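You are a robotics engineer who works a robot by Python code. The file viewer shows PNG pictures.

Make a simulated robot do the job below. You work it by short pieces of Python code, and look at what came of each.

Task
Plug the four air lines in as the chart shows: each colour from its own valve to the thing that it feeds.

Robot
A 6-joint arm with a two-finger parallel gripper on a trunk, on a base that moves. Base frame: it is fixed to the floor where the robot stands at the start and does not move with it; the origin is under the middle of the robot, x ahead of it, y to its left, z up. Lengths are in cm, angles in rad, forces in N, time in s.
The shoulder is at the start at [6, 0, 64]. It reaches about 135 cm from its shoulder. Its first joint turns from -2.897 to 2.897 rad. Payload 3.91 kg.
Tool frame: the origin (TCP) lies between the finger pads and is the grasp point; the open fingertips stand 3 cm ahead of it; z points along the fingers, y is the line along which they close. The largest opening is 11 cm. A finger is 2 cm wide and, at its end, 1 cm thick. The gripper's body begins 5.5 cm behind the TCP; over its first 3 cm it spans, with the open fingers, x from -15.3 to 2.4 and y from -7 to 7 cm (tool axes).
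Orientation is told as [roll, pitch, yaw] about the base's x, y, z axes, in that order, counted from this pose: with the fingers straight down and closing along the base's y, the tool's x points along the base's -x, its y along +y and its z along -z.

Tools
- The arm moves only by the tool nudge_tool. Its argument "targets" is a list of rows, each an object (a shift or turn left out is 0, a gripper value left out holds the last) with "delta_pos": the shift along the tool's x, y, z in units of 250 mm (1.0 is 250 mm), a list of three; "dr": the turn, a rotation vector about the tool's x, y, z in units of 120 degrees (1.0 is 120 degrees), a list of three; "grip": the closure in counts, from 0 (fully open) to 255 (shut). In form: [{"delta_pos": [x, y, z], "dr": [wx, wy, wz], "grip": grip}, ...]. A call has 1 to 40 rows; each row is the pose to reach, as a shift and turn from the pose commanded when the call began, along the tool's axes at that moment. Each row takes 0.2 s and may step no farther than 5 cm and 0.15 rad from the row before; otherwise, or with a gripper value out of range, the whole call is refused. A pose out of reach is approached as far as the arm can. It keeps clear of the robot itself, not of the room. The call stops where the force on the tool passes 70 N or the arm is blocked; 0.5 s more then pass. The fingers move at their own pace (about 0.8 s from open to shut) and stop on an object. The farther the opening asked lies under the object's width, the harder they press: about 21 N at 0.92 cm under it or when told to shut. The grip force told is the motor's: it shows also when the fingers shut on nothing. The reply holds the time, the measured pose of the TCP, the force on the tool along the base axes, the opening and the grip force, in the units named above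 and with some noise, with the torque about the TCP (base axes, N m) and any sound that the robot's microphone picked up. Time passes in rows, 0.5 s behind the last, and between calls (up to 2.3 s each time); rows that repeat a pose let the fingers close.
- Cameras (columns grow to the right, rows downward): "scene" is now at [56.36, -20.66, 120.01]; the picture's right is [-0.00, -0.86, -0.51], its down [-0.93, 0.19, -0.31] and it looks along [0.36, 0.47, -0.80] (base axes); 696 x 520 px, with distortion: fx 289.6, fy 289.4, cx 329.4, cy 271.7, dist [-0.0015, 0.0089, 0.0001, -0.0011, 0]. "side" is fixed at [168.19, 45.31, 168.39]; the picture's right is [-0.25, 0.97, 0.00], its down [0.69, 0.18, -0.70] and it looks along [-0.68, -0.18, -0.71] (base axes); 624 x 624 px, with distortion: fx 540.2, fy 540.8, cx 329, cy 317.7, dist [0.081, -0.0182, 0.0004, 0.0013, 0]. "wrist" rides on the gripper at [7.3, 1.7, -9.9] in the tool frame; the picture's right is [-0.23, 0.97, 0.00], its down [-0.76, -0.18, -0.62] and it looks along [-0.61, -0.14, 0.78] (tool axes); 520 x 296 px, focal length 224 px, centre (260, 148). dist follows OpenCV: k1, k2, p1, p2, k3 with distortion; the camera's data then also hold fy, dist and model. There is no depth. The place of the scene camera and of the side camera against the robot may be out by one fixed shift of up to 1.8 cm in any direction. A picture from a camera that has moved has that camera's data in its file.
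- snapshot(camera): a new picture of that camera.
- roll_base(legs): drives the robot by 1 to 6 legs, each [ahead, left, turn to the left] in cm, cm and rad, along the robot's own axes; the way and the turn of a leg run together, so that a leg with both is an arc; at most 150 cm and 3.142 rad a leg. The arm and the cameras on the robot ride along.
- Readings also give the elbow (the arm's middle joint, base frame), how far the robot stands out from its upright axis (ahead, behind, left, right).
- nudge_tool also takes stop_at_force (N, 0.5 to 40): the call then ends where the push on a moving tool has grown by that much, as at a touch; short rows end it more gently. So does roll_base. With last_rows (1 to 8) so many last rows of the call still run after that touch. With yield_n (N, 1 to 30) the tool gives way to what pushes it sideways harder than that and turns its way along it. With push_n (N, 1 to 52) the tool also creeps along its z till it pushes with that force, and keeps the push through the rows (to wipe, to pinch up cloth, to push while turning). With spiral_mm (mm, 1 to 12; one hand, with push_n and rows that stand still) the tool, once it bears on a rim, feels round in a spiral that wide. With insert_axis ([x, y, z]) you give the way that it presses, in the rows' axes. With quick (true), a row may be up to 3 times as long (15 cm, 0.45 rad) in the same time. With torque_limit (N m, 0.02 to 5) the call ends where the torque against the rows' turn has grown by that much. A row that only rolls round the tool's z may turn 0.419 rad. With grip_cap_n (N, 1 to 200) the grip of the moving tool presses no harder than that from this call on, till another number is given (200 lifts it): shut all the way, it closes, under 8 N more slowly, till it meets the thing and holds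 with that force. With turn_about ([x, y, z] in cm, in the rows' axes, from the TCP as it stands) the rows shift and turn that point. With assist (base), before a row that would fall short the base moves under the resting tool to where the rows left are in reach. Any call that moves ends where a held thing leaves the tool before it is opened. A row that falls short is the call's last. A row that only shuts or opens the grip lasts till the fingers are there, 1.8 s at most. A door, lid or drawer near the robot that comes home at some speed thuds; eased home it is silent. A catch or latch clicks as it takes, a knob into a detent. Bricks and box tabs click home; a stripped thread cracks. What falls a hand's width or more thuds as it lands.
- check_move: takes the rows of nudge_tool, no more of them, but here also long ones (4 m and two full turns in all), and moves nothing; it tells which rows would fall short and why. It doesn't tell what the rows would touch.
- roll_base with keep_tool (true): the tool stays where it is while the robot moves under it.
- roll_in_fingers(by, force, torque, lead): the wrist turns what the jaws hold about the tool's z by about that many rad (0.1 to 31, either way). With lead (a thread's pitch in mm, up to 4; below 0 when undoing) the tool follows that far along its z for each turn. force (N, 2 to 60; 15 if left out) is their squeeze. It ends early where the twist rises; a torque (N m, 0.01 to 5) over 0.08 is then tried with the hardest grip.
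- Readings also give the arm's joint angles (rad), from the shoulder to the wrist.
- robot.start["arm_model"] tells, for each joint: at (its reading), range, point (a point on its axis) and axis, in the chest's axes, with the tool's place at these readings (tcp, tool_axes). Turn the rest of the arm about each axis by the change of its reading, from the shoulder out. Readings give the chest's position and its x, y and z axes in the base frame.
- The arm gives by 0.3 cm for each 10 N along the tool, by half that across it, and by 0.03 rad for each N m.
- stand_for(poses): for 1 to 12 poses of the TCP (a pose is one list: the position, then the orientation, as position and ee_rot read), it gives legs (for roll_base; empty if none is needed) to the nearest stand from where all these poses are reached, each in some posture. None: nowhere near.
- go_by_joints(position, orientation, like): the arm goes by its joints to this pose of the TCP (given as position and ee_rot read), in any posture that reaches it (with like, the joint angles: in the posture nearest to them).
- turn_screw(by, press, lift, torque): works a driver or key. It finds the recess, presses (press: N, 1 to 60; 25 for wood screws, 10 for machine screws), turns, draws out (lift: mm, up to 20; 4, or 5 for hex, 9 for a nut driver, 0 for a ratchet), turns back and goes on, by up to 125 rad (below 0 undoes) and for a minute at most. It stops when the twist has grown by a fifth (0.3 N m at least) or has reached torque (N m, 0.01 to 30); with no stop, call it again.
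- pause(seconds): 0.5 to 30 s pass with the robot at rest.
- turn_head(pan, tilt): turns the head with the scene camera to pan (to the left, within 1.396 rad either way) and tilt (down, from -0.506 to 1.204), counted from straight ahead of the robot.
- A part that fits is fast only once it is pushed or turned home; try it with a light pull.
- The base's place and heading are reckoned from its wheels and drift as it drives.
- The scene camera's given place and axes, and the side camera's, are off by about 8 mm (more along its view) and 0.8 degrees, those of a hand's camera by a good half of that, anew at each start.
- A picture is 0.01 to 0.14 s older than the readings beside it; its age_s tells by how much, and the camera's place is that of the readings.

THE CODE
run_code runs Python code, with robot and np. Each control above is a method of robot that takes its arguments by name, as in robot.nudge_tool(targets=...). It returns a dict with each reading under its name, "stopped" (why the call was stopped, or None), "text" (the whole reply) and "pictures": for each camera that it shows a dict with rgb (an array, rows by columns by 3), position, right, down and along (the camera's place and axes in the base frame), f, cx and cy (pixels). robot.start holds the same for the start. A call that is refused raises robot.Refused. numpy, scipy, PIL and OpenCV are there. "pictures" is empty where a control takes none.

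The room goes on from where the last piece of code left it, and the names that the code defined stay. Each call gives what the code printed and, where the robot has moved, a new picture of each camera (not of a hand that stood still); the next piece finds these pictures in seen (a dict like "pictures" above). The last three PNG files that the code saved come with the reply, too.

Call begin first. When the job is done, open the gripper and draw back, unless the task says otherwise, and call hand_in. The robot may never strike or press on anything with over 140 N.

Request:
begin()

```text
The code runs in /workdir/runs/start0.
t: 0.0
position: [41.13, -25.87, 115.74]
ee_rot: [-0.001, 0.0, 0.0]
ft_force: [-0.4, -0.2, -0.3]
ft_torque: [0.02, -0.04, -0.01]
opening: 10.99
grasp_force: 0.1
joint angles: [0.634, -0.243, 0.0, 1.644, 0.0, 1.738, -0.634]
elbow: [-1.71, 5.84, 122.78]
robot x, y, heading: [-0.03, 0.23, -0.004]
stands out: [56.7, 30.5, 30.5, 32.8]
chest position: [6.07, 0.06, 63.91]
chest axes: [[1.0, 0.0, -0.0016], [0.0, 1.0, 0.0005], [0.0016, -0.0005, 1.0]]
head pan, tilt: [0.532, -0.374]
at 0 s; pictures: scene, wrist, side
```

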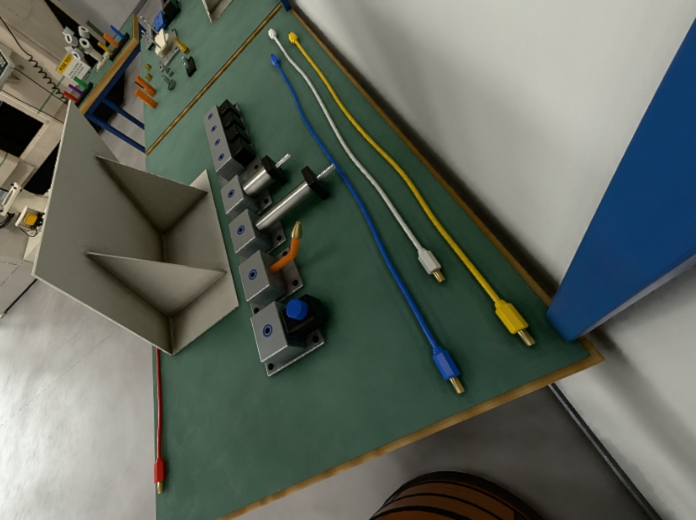

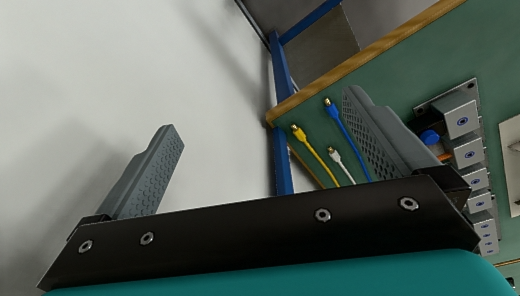

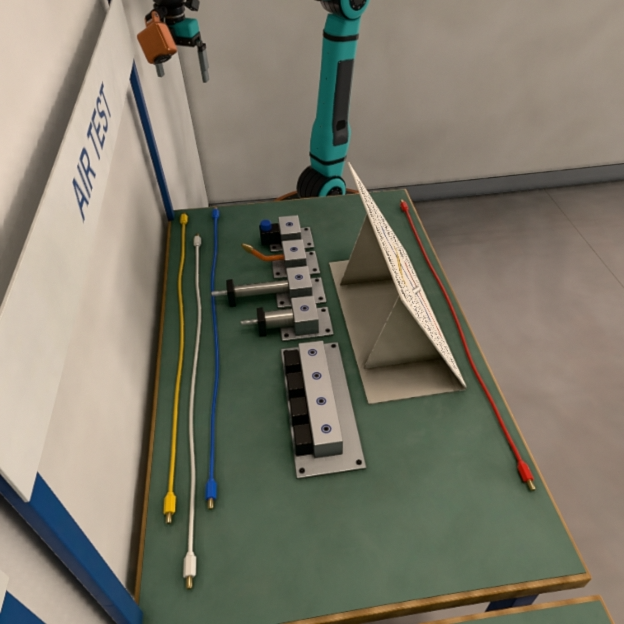

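```python
import numpy as np, cv2, json
from PIL import Image
s=robot.start
for k,v in s.items():
    if k!='pictures': print(k, v)
for c,p in s['pictures'].items():
    print(c,{k:(v if k!='rgb' else v.shape) for k,v in p.items()})
def save(p,name,scale=2,crop=None):
    im=p['rgb'] if isinstance(p,dict) else p
    if crop: 
        x0,y0,x1,y1=crop; im=im[y0:y1,x0:x1]
    im=cv2.resize(np.ascontiguousarray(im),None,fx=scale,fy=scale,interpolation=cv2.INTER_CUBIC)
    Image.fromarray(im).save(name)
save(s['pictures']['scene'],'a.png',2)
save(s['pictures']['side'],'b.png',2)
```

```text
stopped None
text t: 0.0
position: [41.13, -25.87, 115.74]
ee_rot: [-0.001, 0.0, 0.0]
ft_force: [-0.4, -0.2, -0.3]
ft_torque: [0.02, -0.04, -0.01]
opening: 10.99
grasp_force: 0.1
joint angles: [0.634, -0.243, 0.0, 1.644, 0.0, 1.738, -0.634]
elbow: [-1.71, 5.84, 122.78]
robot x, y, heading: [-0.03, 0.23, -0.004]
stands out: [56.7, 30.5, 30.5, 32.8]
chest position: [6.07, 0.06, 63.91]
chest axes: [[1.0, 0.0, -0.0016], [0.0, 1.0, 0.0005], [0.0016, -0.0005, 1.0]]
head pan, tilt: [0.532, -0.374]
t 0.0
position [41.13, -25.87, 115.74]
ee_rot [-0.001, 0.0, 0.0]
ft_force [-0.4, -0.2, -0.3]
ft_torque [0.02, -0.04, -0.01]
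opening 10.99
grasp_force 0.1
joint angles [0.634, -0.243, 0.0, 1.644, 0.0, 1.738, -0.634]
elbow [-1.71, 5.84, 122.78]
robot x, y, heading [-0.03, 0.23, -0.004]
stands out [56.7, 30.5, 30.5, 32.8]
chest position [6.07, 0.06, 63.91]
chest axes [[1.0, 0.0, -0.0016], [0.0, 1.0, 0.0005], [0.0016, -0.0005, 1.0]]
head pan, tilt [0.532, -0.374]
arm_model {'at': [0.6339, -0.24225, 0.0, 1.6448, 0.0, 1.73817, -0.63408], 'range': [[-2.86234, 2.86234], [-1.46608, 2.05949], [0.0, 0.0], [0.03491, 2.56563], [-2.86234, 2.86234], [-2.00713, 2.00713], [-3.00197, 3.00197]], 'point': [[-0.08, 0.02, -14.94], [-0.1, 0.03, 0.06], [-3.57, 2.57, 17.32], [-8.04, 5.82, 58.71], [5.24, -3.94, 66.22], [34.78, -25.67, 72.51], [34.8, -25.67, 65.51]], 'axis': [[0.0016, -0.0005, -1.0], [0.5923, 0.8057, 0.0006], [0.0, 0.0, 0.0], [0.5923, 0.8057, 0.0006], [0.7941, -0.5839, 0.1689], [0.5923, 0.8057, 0.0006], [0.0022, -0.0009, -1.0]], 'slides': [False, False, False, False, False, False, False], 'tcp': [34.83, -25.68, 52.01], 'tool_axes': [[-1.0, -0.0001, -0.0022], [-0.0001, 1.0, -0.0009], [0.0022, -0.0009, -1.0]]}
scene {'position': array([ 56.36, -20.66, 120.01]), 'right': array([-5.000e-04, -8.617e-01, -5.075e-01]), 'down': array([-0.9314,  0.1851, -0.3135]), 'along': array([ 0.3641,  0.4725, -0.8026]), 'f': 289.6, 'cx': 329.4, 'cy': 271.7, 'fy': 289.4, 'dist': array([-0.0015,  0.0089,  0.0001, -0.0011,  0.    ]), 'model': 'radial', 'age_s': 0.022, 'rgb': (520, 696, 3)}
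wrist {'position': array([ 34.  , -24.18, 125.58]), 'right': array([0.226 , 0.9742, 0.001 ]), 'down': array([ 0.7627, -0.1776,  0.6219]), 'along': array([ 0.606 , -0.1398, -0.7831]), 'f': 224.4, 'cx': 260.0, 'cy': 148.0, 'age_s': 0.019, 'rgb': (296, 520, 3)}
side {'position': array([168.19,  45.31, 168.39]), 'right': array([-0.2535,  0.9673,  0.    ]), 'down': array([ 0.6906,  0.181 , -0.7002]), 'along': array([-0.6774, -0.1775, -0.7139]), 'f': 540.2, 'cx': 329.0, 'cy': 317.7, 'fy': 540.8, 'dist': array([ 0.081 , -0.0182,  0.0004,  0.0013,  0.    ]), 'model': 'radial', 'age_s': 0.039, 'rgb': (624, 624, 3)}
at 0 s; pictures: a.png, b.png
```

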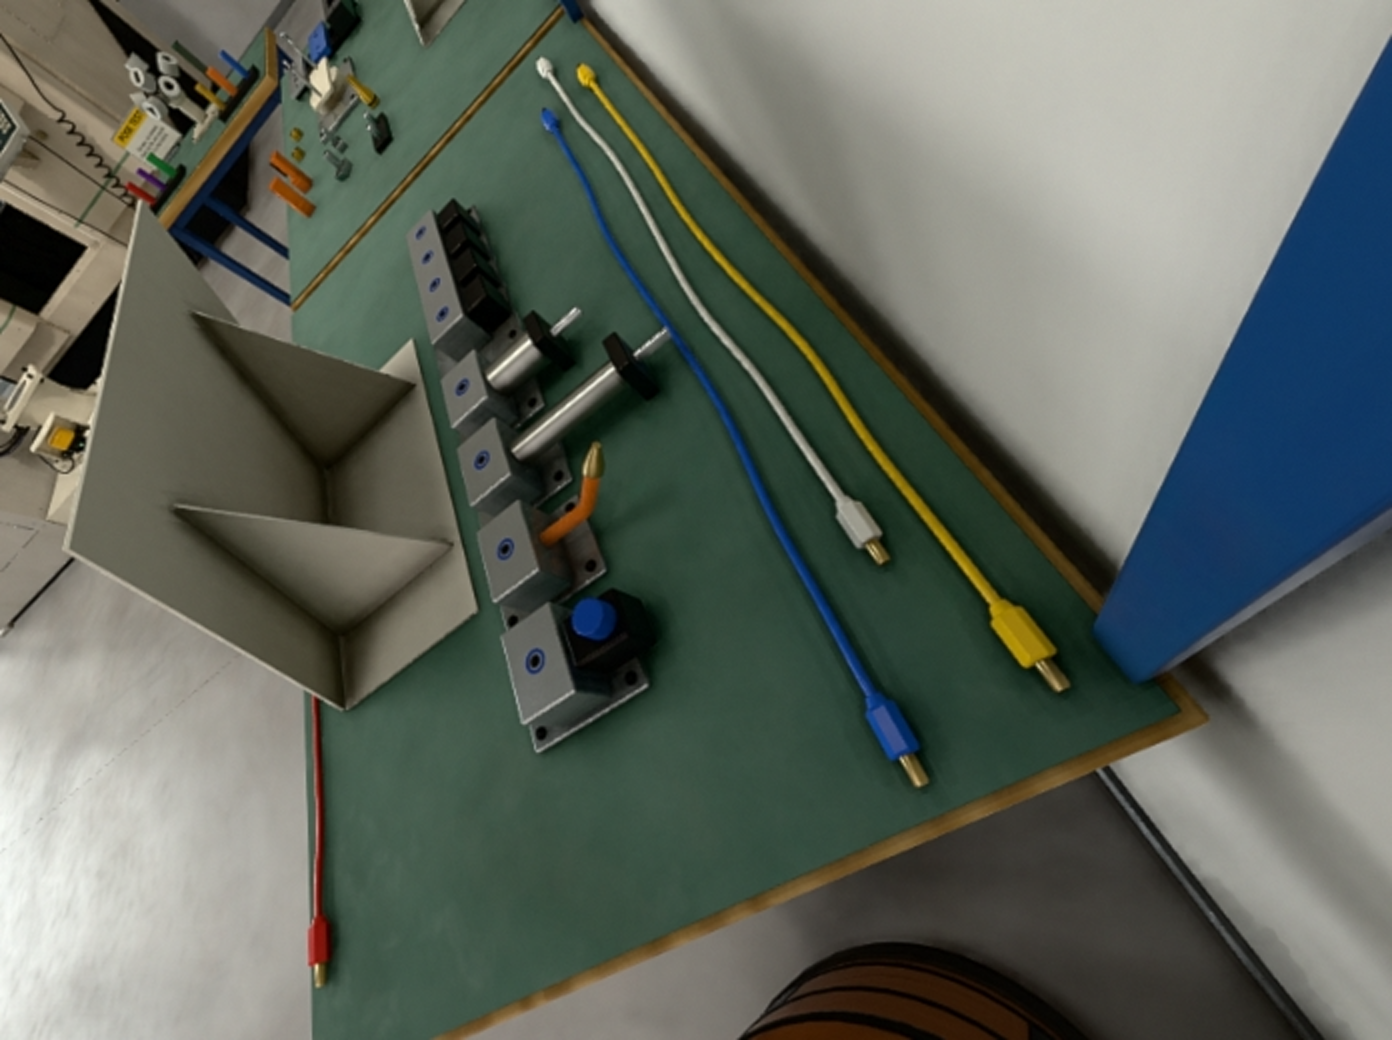

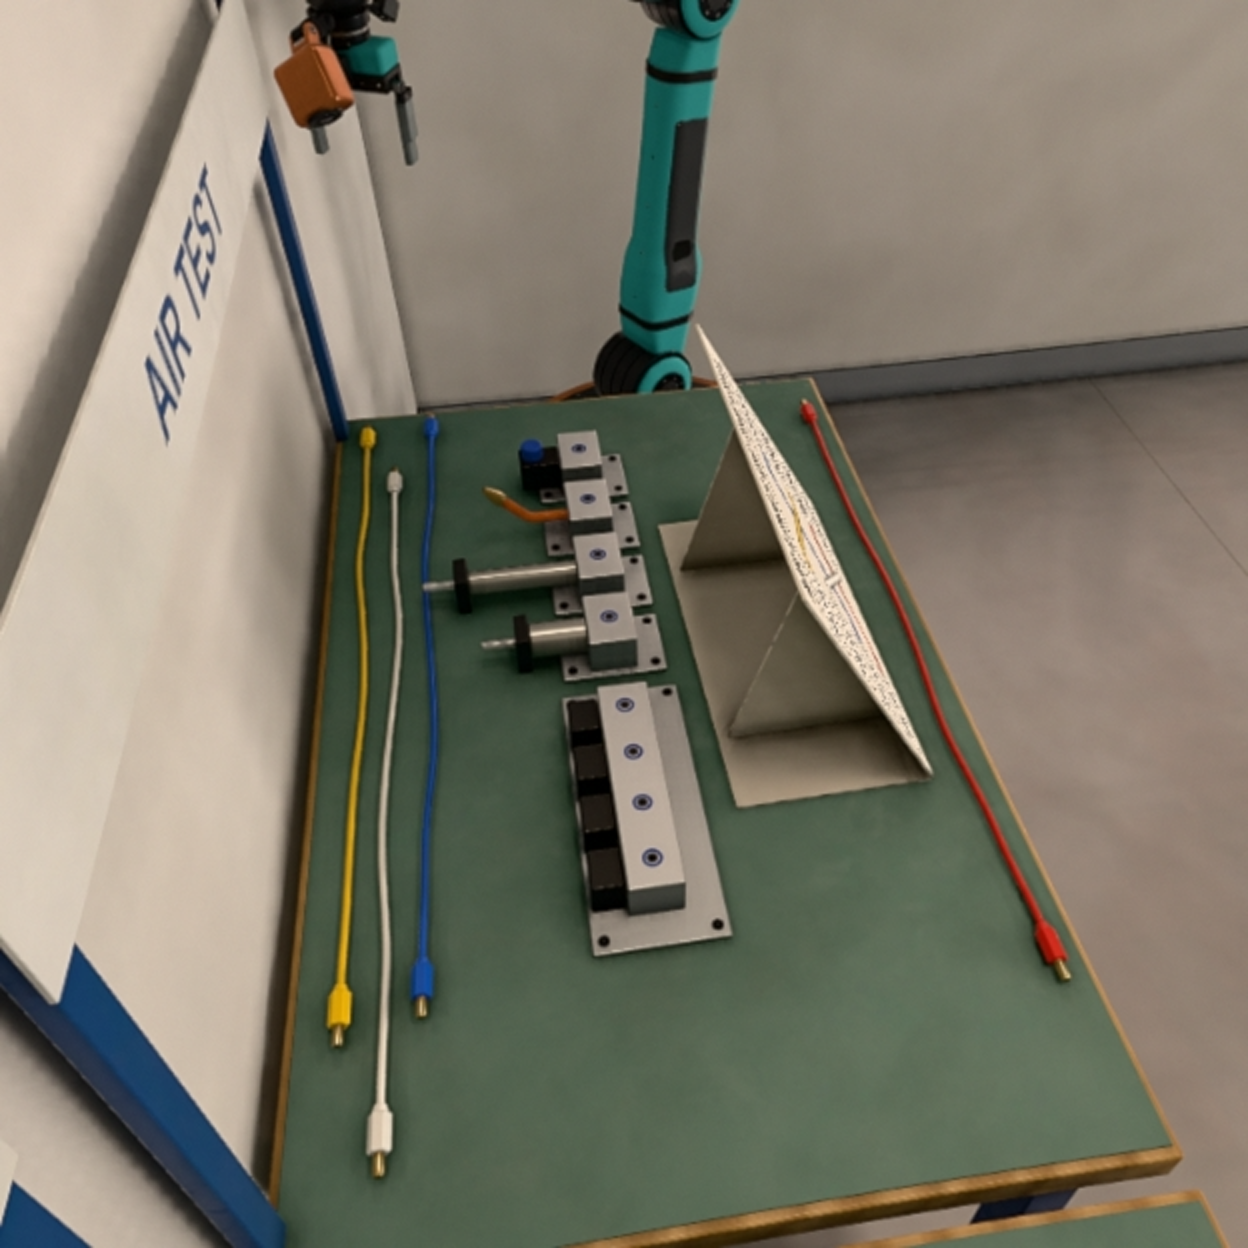

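```python
from scipy.spatial.transform import Rotation as Rot
def Kd(p):
    K=np.array([[p['f'],0,p['cx']],[0,p.get('fy',p['f']),p['cy']],[0,0,1.]])
    d=np.array(p.get('dist',np.zeros(5)),float)
    return K,d
def Rc(p): return np.array([p['right'],p['down'],p['along']],float).T
def ray(p,uv):
    K,d=Kd(p)
    n=cv2.undistortPoints(np.array([[uv]],float),K,d)[0,0]
    v=Rc(p)@np.array([n[0],n[1],1.]); return np.array(p['position'],float),v/np.linalg.norm(v)
def proj(p,X):
    K,d=Kd(p); X=np.atleast_2d(np.array(X,float))
    c=(X-np.array(p['position']))@Rc(p)
    uv,_=cv2.projectPoints(c.reshape(-1,1,3),np.zeros(3),np.zeros(3),K,d)
    return uv.reshape(-1,2)
def tri(obs):
    A=np.zeros((3,3));b=np.zeros(3);rs=[]
    for p,uv in obs:
        o,v=ray(p,uv);M=np.eye(3)-np.outer(v,v);A+=M;b+=M@o;rs.append((o,M))
    X=np.linalg.solve(A,b)
    return X,[float(np.linalg.norm(M@(X-o))) for o,M in rs]
def onz(p,uv,z):
    o,v=ray(p,uv);return o+v*(z-o[2])/v[2]
sc=s['pictures']['scene'];sd=s['pictures']['side'];wr=s['pictures']['wrist']
pts={'reg':((535,660),(579,448)),'noz':((506,549),(588,498)),'long':((481,460),(598,554)),'short':((462,387),(609,616)),
'v_a':((442,315),(625,705)),'v_b':((434,286),(633,751)),'v_c':((427,258),(642,802)),'v_d':((421,233),(652,857)),
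'blue_near':((892,728),(431,427)),'white_near':((858,522),(395,481)),'yel_near':((1022,633),(368,437)),'red_near':((318,940),(809,412)),
'blue_far':((549,120),(423,976)),'white_far':((544,68),(380,1128)),'yel_far':((586,75),(340,1003)),
'chart_top_near':((66,548),(698,325)),'chart_top_far':((140,201),(803,597)),'chart_base_nr':((476,612),(658,525)),'chart_base_fr':((414,340),(737,806)),
'nozzle_tip':((597,443),(486,490))}
P0={}
for k,(a,b) in pts.items():
    X,r=tri([(sc,(np.array(a)+.5)/2-.5),(sd,(np.array(b)+.5)/2-.5)]);P0[k]=X;print(k,X.round(1),np.round(r,2))
```

```text
reg [63.7  7.8 88.9] [0.07 0.07]
noz [72.9 11.8 88.9] [0.05 0.05]
long [82.1 15.9 89. ] [0.1 0.1]
short [91.4 19.9 89.1] [0.06 0.06]
v_a [102.7  24.9  89.1] [0.11 0.11]
v_b [108.   27.2  89.1] [0.12 0.12]
v_c [113.4  29.5  89.2] [0.08 0.08]
v_d [118.7  31.8  89.2] [0.02 0.02]
blue_near [ 58.5 -14.8  84.5] [0.03 0.03]
white_near [ 70.9 -14.4  84.7] [0.06 0.06]
yel_near [ 63.  -21.8  84.6] [0.07 0.07]
red_near [43.1 33.4 84.9] [0.13 0.13]
blue_far [131.9  15.7  85.4] [0.19 0.19]
white_far [143.6  17.5  85.5] [0.18 0.18]
yel_far [135.7  10.2  85.4] [0.25 0.25]
chart_top_near [ 68.2  23.4 110.4] [0.14 0.14]
chart_top_far [106.2  40.8 110.6] [0.2 0.2]
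chart_base_nr [69.9 19.6 84.2] [0.17 0.17]
chart_base_fr [108.2  37.2  84.2] [0.05 0.05]
nozzle_tip [77.9  1.2 91.7] [0.07 0.07]
at 0 s; pictures: none, as the robot has not moved
```

```python
print(proj(sd,sc['position']),proj(sd,wr['position']),proj(sd,s['position']),proj(sd,s['elbow']))
save(sd,'a.png',5,(100,0,280,120))
save(sd,'b.png',5,(330,150,490,400))
save(wr,'c.png',3)
print([m for m in dir(robot) if not m.startswith('_')])
```

```text
[[168.9048777   67.54998962]] [[191.60999818   5.33615702]] [[180.9236049   59.43778871]] [[346.78337983 -14.33947054]]
['Refused', 'start']
at 0 s; pictures: a.png, b.png, c.png
```

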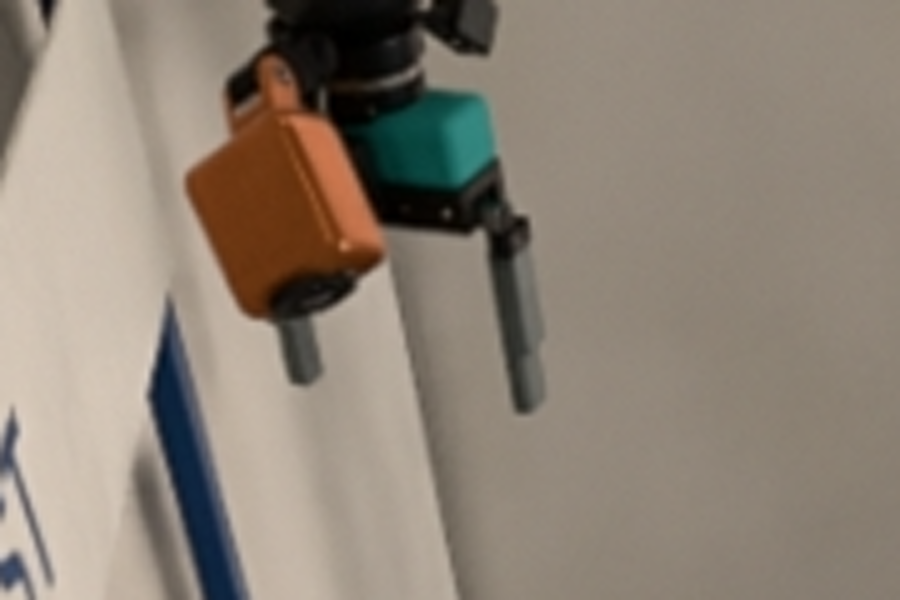

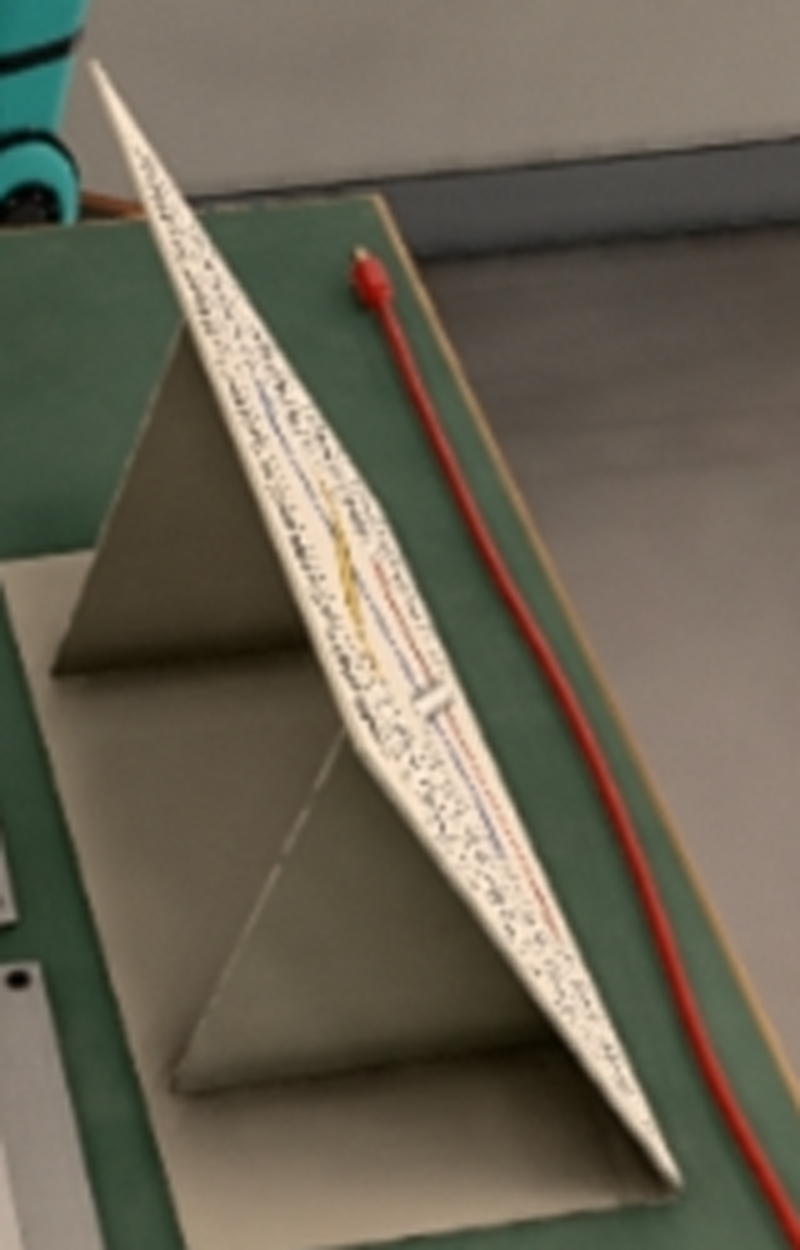

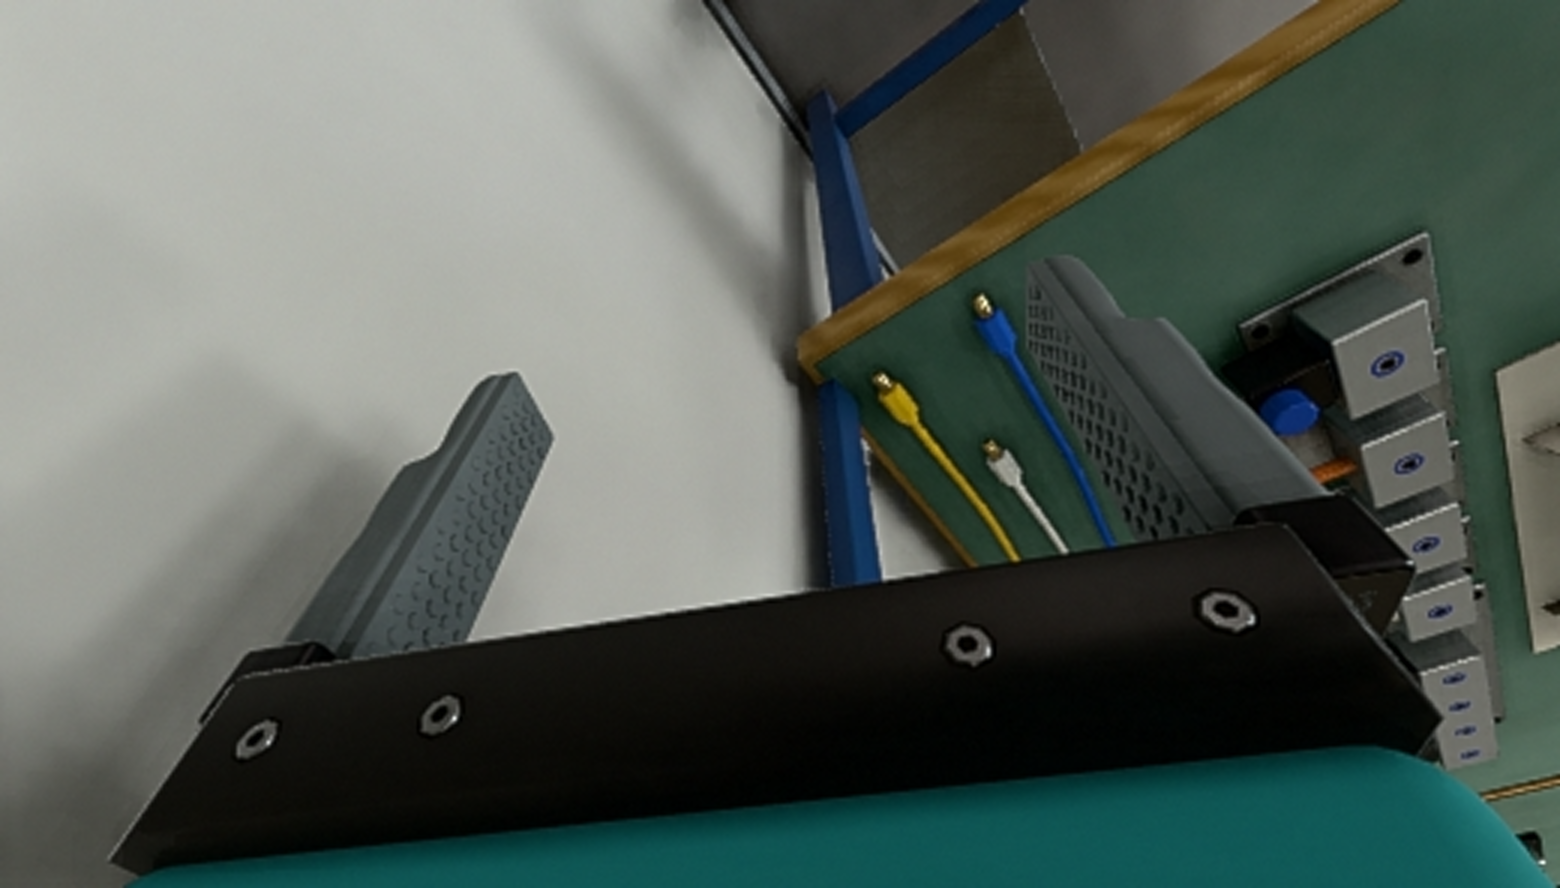

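```python
R0=np.diag([-1.,1,-1])
def Rof(e): return Rot.from_euler('xyz',e).as_matrix()@R0
def eof(R): return Rot.from_matrix(R@R0.T).as_euler('xyz')
TH=0.411
U=np.array([np.cos(TH),np.sin(TH),0]);V=np.array([-np.sin(TH),np.cos(TH),0]);Z=np.array([0,0,1.])
B=np.array([U,V,Z]).T
def w(u,v,z): return B@np.array([u,v,z],float)
def uvz(X): return np.array(X)@B
last=s
LOG=[]
def upd(r):
    global last
    last=r;return r
def pose(): return np.array(last['position'],float),Rof(last['ee_rot'])
def brief(r=None):
    r=r or last
    print('t',r['t'],'uvz',uvz(r['position']).round(2),'rot',r['ee_rot'],'F',r['ft_force'],'T',r['ft_torque'],'open',r['opening'],'gf',r['grasp_force'],'stop',r['stopped'])
def rows_to(wps,grip=None,step=4.0,astep=0.12):
    p0,Ra=pose();rows=[];pp,Rp=p0,Ra
    for p,R in wps:
        p=np.array(p,float);R=Rp if R is None else R
        rv=Rot.from_matrix(Rp.T@R).as_rotvec()
        n=max(1,int(np.ceil(max(np.linalg.norm(p-pp)/step,np.linalg.norm(rv)/astep))))
        for i in range(1,n+1):
            q=pp+(p-pp)*i/n;Q=Rp@Rot.from_rotvec(rv*i/n).as_matrix()
            row={'delta_pos':(Ra.T@(q-p0)/25).tolist(),'dr':(Rot.from_matrix(Ra.T@Q).as_rotvec()/np.radians(120)).tolist()}
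            if grip is not None: row['grip']=int(grip)
            rows.append(row)
        pp,Rp=p,R
    return rows
def go(p,R=None,grip=None,step=4.0,astep=0.12,**kw):
    rows=rows_to([(p,R)],grip,step,astep)
    while len(rows)>40:
        r=upd(robot.nudge_tool(targets=rows[:40],**kw))
        if r['stopped']: return r
        rows=rows_to([(p,R)],grip,step,astep)
    return upd(robot.nudge_tool(targets=rows,**kw))
p,R=pose()
go(w(30,-5,122),R);brief()
HEAD=[]
for pan,tilt in [(0,0),(0,0.6),(0,1.2),(0,-0.5),(1.39,0),(-1.39,0),(1.39,1.2),(0,0.9)]:
    r=upd(robot.turn_head(pan=pan,tilt=tilt))
    c=r['pictures'].get('scene') or robot.snapshot(camera='scene')['pictures']['scene']
    p,R=pose()
    HEAD.append((r['head pan, tilt'],R.T@(c['position']-p),R.T@Rc(c),c,r['pictures'].get('side')))
    print(r['head pan, tilt'],(R.T@(c['position']-p)).round(2),(R.T@c['along']).round(3),(R.T@c['down']).round(3),r['stands out'],r['stopped'],list(r['pictures']))
print(r['text'])
```

```text
t 2.4 uvz [ 29.79  -4.83 122.17] rot [-0.004, 0.001, -0.001] F [-0.5, 0.0, -0.4] T [0.02, 0.03, 0.0] open 10.99 gf 0.1 stop None
[0.0, -0.002] [-1.108e+01  1.000e-02 -1.180e+00] [-0.002  0.001  1.   ] [1.    0.002 0.001] [42.0, 30.5, 30.5, 30.5] None []
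[0.0, 0.545] [-4.57  0.02 -1.59] [0.518 0.002 0.856] [ 0.856  0.001 -0.518] [40.3, 30.5, 30.5, 30.5] None []
[0.0, 0.545] [-4.57  0.01 -1.59] [0.518 0.002 0.855] [ 0.855  0.001 -0.518] [40.3, 30.5, 30.5, 30.5] None []
[0.0, -0.499] [-1.643e+01 -1.000e-02 -3.820e+00] [-0.478  0.     0.878] [0.878 0.002 0.478] [45.6, 30.5, 30.5, 30.5] None []
[1.389, 0.0] [-11.09  11.65 -10.9 ] [-0.002  0.984  0.179] [ 1.     0.002 -0.   ] [42.0, 30.5, 30.5, 30.5] None []
[-1.388, 0.0] [-11.05 -11.66 -10.85] [ 0.001 -0.983  0.183] [ 1.     0.001 -0.   ] [42.0, 30.5, 30.5, 30.5] None []
[-0.133, 0.543] [-4.58 -1.5  -1.69] [ 0.517 -0.111  0.848] [ 0.856  0.069 -0.513] [40.3, 30.5, 30.5, 30.5] None []
[-0.133, 0.543] [-4.58 -1.5  -1.69] [ 0.517 -0.111  0.848] [ 0.856  0.069 -0.513] [40.3, 30.5, 30.5, 30.5] None []
t: 15.4
position: [29.28, 7.48, 122.17]
ee_rot: [-0.001, 0.001, 0.002]
ft_force: [-0.6, 0.2, 0.4]
ft_torque: [-0.01, -0.01, -0.02]
opening: 10.99
grasp_force: 0.0
joint angles: [-0.312, -0.504, 0.0, 1.695, 0.0, 1.953, 0.312]
elbow: [-17.25, -7.68, 117.95]
robot x, y, heading: [-0.03, 0.23, -0.004]
stands out: [40.3, 30.5, 30.5, 30.5]
chest position: [6.07, -0.13, 63.97]
chest axes: [[1.0, 0.0, -0.0004], [0.0, 1.0, 0.0002], [0.0004, -0.0002, 1.0]]
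head pan, tilt: [-0.133, 0.543]
cut short: leg 1
at 15 s; pictures: scene, wrist, side
```

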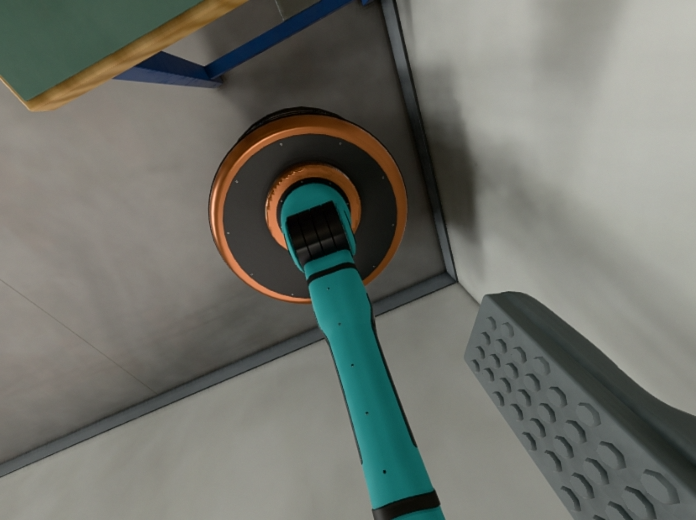

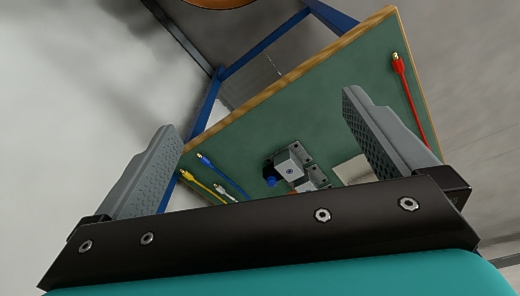

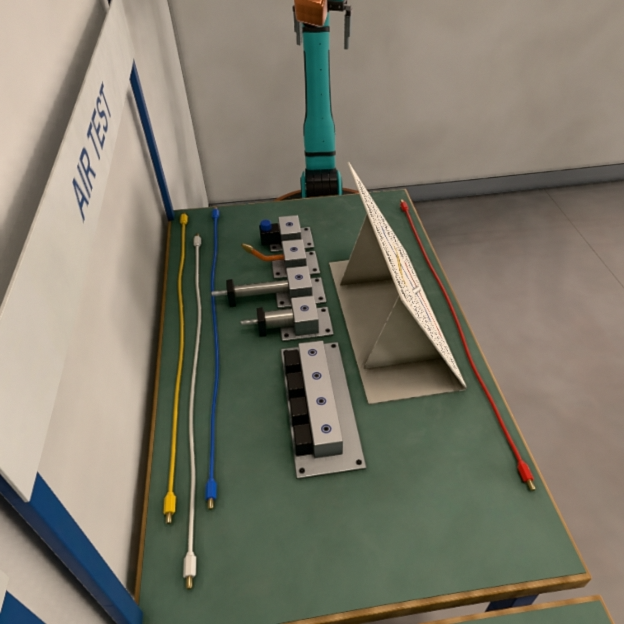

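```python
def Rzx(z,x):
    z=np.array(z,float);z/=np.linalg.norm(z);x=np.array(x,float);x=x-z*(x@z);x/=np.linalg.norm(x)
    return np.array([x,np.cross(z,x),z]).T
def head(pan,tilt):
    r=upd(robot.turn_head(pan=pan,tilt=tilt));return r
def snap(c): 
    return robot.snapshot(camera=c)['pictures'][c]
head(0,0)
Rt=Rzx(U,-Z)
rows=rows_to([(w(55,30,118),Rzx(U-Z,-Z-U)),(w(98,46,108),Rt)])
print(len(rows));print(robot.check_move(targets=rows)['text'])
```

```text
23
every row is in reach
at 17 s; pictures: scene, wrist, side
```

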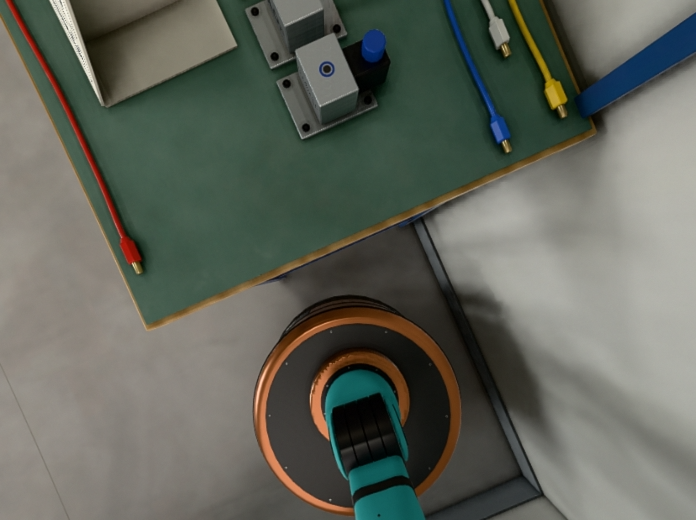

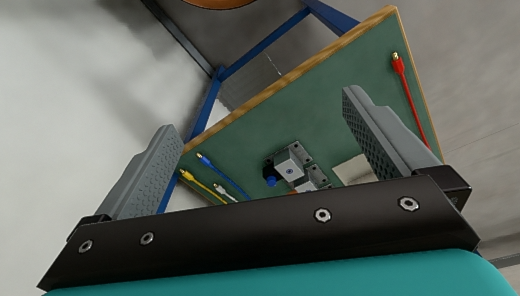

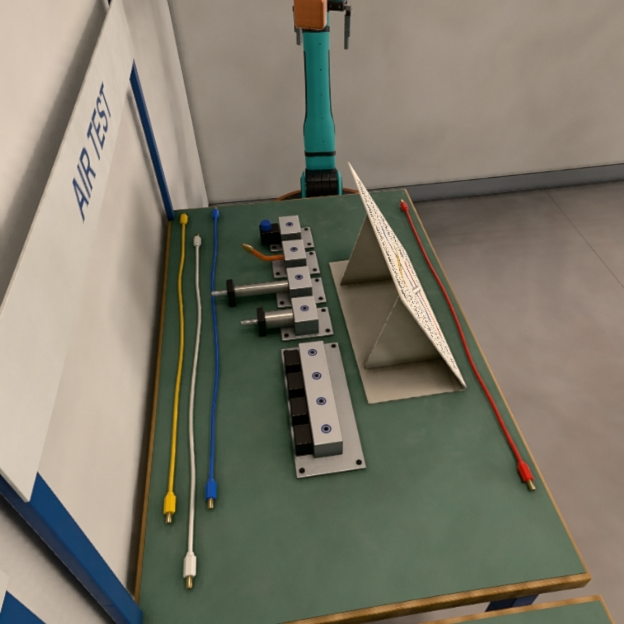

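```python
VIEWS=[('scene',sc),('side',sd),('scene',seen['scene'])]
upd(robot.nudge_tool(targets=rows));brief()
head(-1.38,0.3);print(last['head pan, tilt'],last['joint angles'])
c=snap('scene');save(c,'a.png',2)
```

```text
t 22.6 uvz [ 98.48  45.79 107.75] rot [-0.774, -1.569, 1.18] F [-0.6, 1.0, 0.1] T [0.01, 0.0, 0.0] open 10.99 gf 0.0 stop None
[-1.382, 0.298] [-1.0, 0.49, 0.0, 1.271, -1.845, 0.62, 1.901]
at 24 s; pictures: scene, wrist, side, a.png
```

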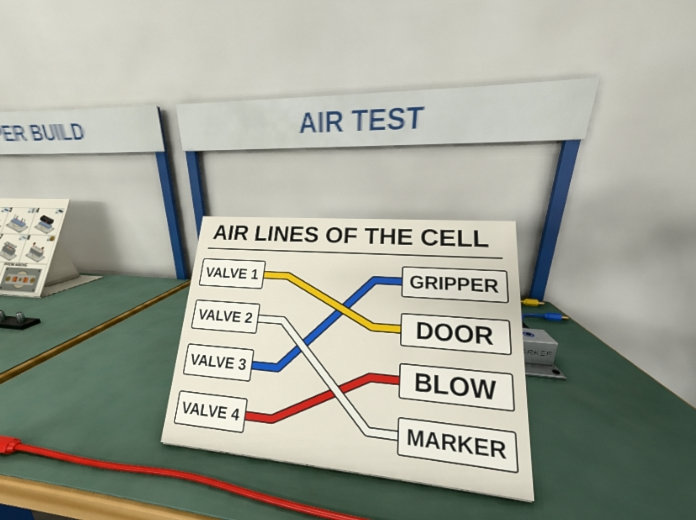

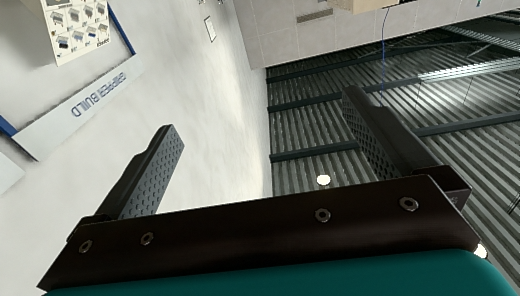

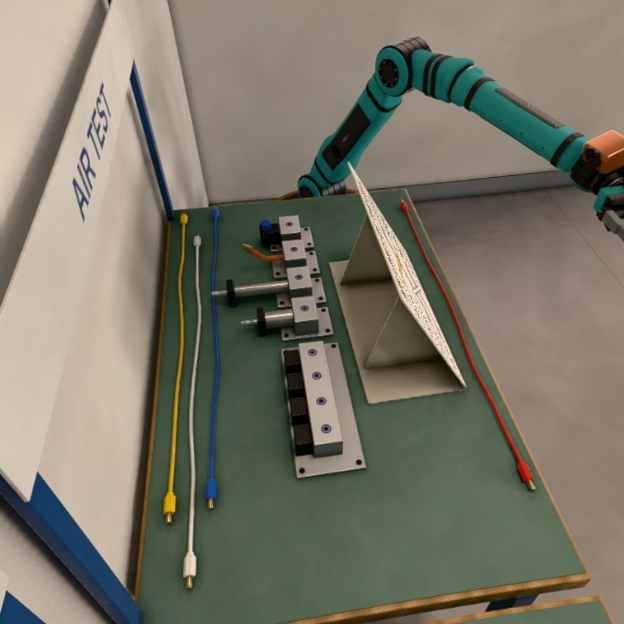

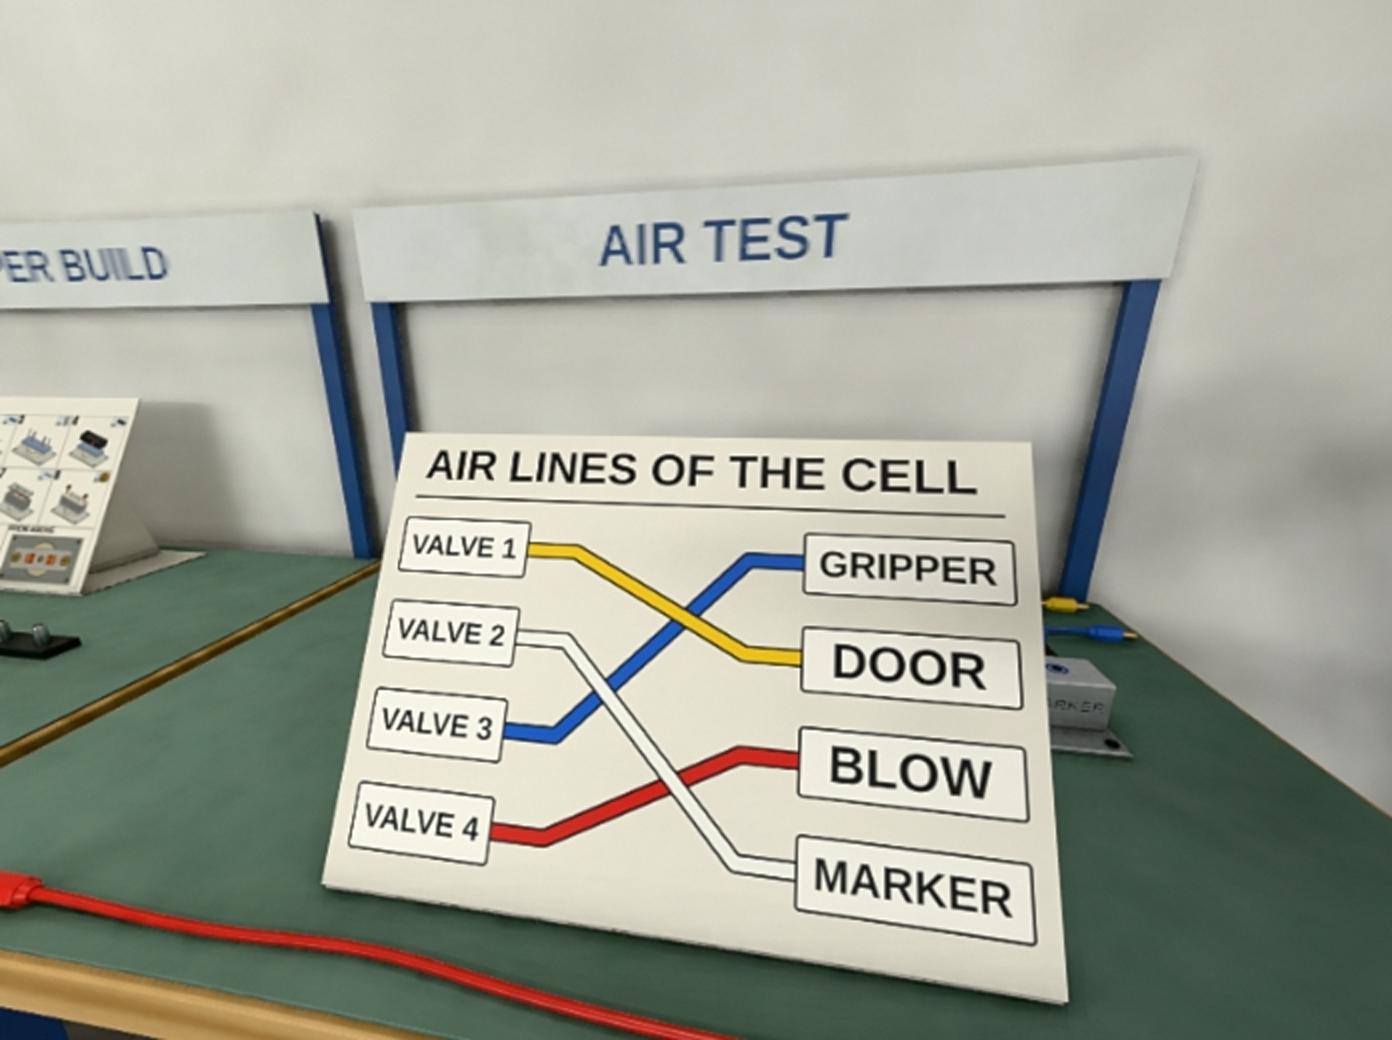

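```python
CH=c
for k,(a,b) in {'sign_top_r':((1196,157),(240,0)),'sign_bot_r':((1168,278),(268,120)),'sign_bot_l':((368,301),(57,1002)),'chart_foot_r':((1068,1001),None),'chart_foot_l':((323,884),(932,773)),'chart_top_r':((1030,443),(698,325)),'chart_top_l':((407,433),(803,597))}.items():
    if b: 
        X,r=tri([(c,(np.array(a)+.5)/2-.5),(sd,(np.array(b)+.5)/2-.5)]);print(k,uvz(X).round(1),np.round(r,2))
    else: print(k,uvz(onz(c,(np.array(a)+.5)/2-.5,84.2)).round(1))
WC=np.array([45,62,132.])
def Rpsi(psi):
    z=np.array([np.cos(psi),np.sin(psi),0]);return Rzx(z,np.cross(Z,z))
def sweep(psis):
    for ps in psis:
        R=Rpsi(np.radians(ps));go(WC+20.5*R[:,2],R)
        p,R=pose();x,y,h=last['robot x, y, heading'];so=last['stands out']
        a=np.array([np.cos(h),np.sin(h),0]);l=np.array([-np.sin(h),np.cos(h),0]);q=p-np.array([x,y,0])
        out=[]
        for d,e in((a,so[0]),(l,so[2])):
            dt=R.T@d;out.append('al %6.1f ext %5.2f tip %5.2f'%(np.degrees(np.arctan2(dt[0],dt[2])),e-q@d,abs(dt[0])+3*dt[2]))
        print(out,last['stopped'])
head(1.39,0.0);head(1.39,0.6);print(last['head pan, tilt'])
sweep([20,30,40,45,50,60,70])
```

```text
sign_top_r [ 45.5 -47.  135.2] [1.62 1.62]
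sign_bot_r [ 44.8 -47.7 123.9] [1.44 1.44]
sign_bot_l [146.5 -47.6 124.1] [0.35 0.35]
chart_foot_r [71.   8.8 84.2]
chart_foot_l [113.3  10.1  84.6] [0.04 0.04]
chart_top_r [ 71.9  -5.8 110.6] [0.31 0.31]
chart_top_l [113.9  -5.2 110.6] [0.08 0.08]
[1.389, 0.6]
['al  -20.3 ext  3.47 tip  3.16', 'al   69.7 ext  5.58 tip  1.98'] None
['al  -30.2 ext  3.33 tip  3.10', 'al   59.8 ext  3.12 tip  2.37'] None
['al  -40.4 ext  3.20 tip  2.93', 'al   49.6 ext  2.72 tip  2.71'] None
['al  -44.9 ext  3.08 tip  2.83', 'al   45.1 ext  2.77 tip  2.83'] None
['al  -50.6 ext  2.91 tip  2.68', 'al   39.4 ext  2.97 tip  2.95'] None
['al  -59.9 ext  4.96 tip  2.37', 'al   30.1 ext  3.11 tip  3.10'] None
['al  -70.3 ext  7.25 tip  1.95', 'al   19.7 ext  3.29 tip  3.16'] None
at 37 s; pictures: scene, wrist, side
```

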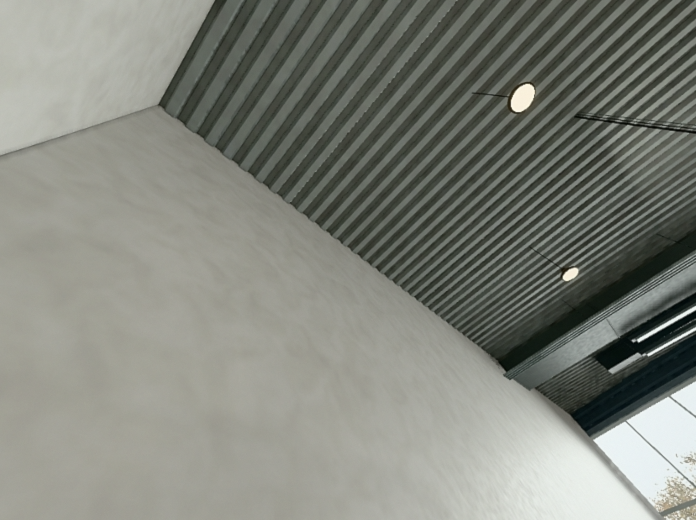

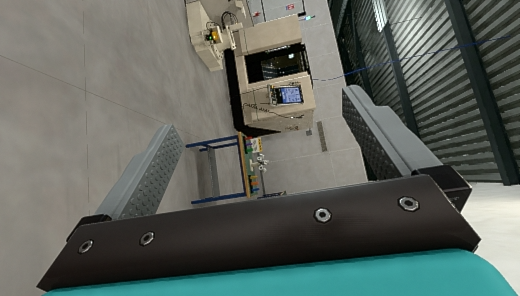

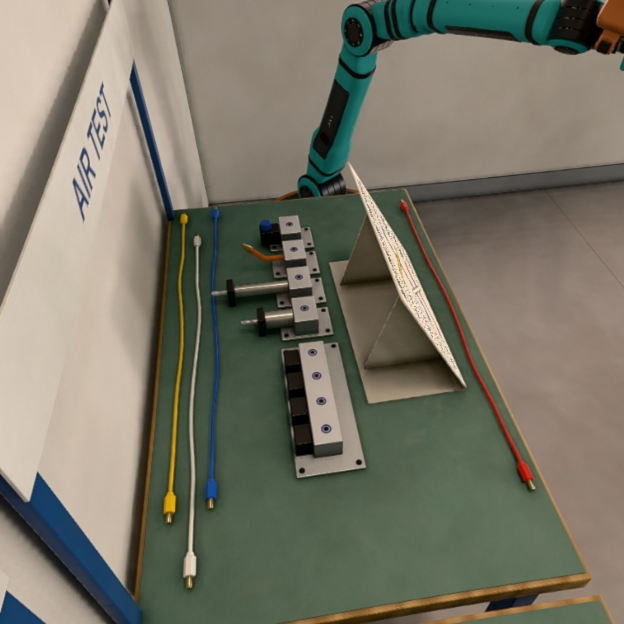

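```python
head(1.39,0);head(0,0)
def campose(cpos,look,up=Z,hp=(0,0)):
    # tool pose that puts the head camera (pan 0, tilt hp[1]) at cpos looking at look
    t=hp[1];a=np.array(look)-np.array(cpos);a/=np.linalg.norm(a)
    Rc_=Rzx(a,-np.array(up));Rt=Rc_@Rot.from_rotvec([0,-t,0]).as_matrix()
    off=np.array([-8.6,0,-13.05])+Rot.from_rotvec([0,t,0]).apply([-2.48,0,11.87])
    return np.array(cpos)-Rt@off,Rt
p1,R1=campose(w(50,0,118),w(80,-18,87))
p2,R2=campose(w(60,-3,102),w(80,-17,87))
print(uvz(p1),uvz(p2),eof(R2))
rows=rows_to([(w(50,30,122),Rzx(U-Z,-Z)),(p1,R1)],grip=200)
print(len(rows),robot.check_move(targets=rows)['text'])
upd(robot.nudge_tool(targets=rows));brief();print(last['joint angles'])
c1=snap('scene');VIEWS.append(('scene',c1));save(c1,'a.png',2)
```

```text
[ 44.45636314   3.32618211 108.92457147] [56.07175647 -0.25022953 91.94184584] [ 6.93889390e-17 -1.01983844e+00 -1.99725964e-01]
22 every row is in reach
t 45.8 uvz [ 44.31   3.43 109.03] rot [0.005, -0.843, -0.131] F [-0.2, -0.8, 0.3] T [0.01, 0.04, 0.02] open 2.37 gf 0.1 stop None
[-0.906, -0.525, 0.0, 2.086, -0.764, 1.185, 1.189]
at 46 s; pictures: scene, wrist, side, a.png
```

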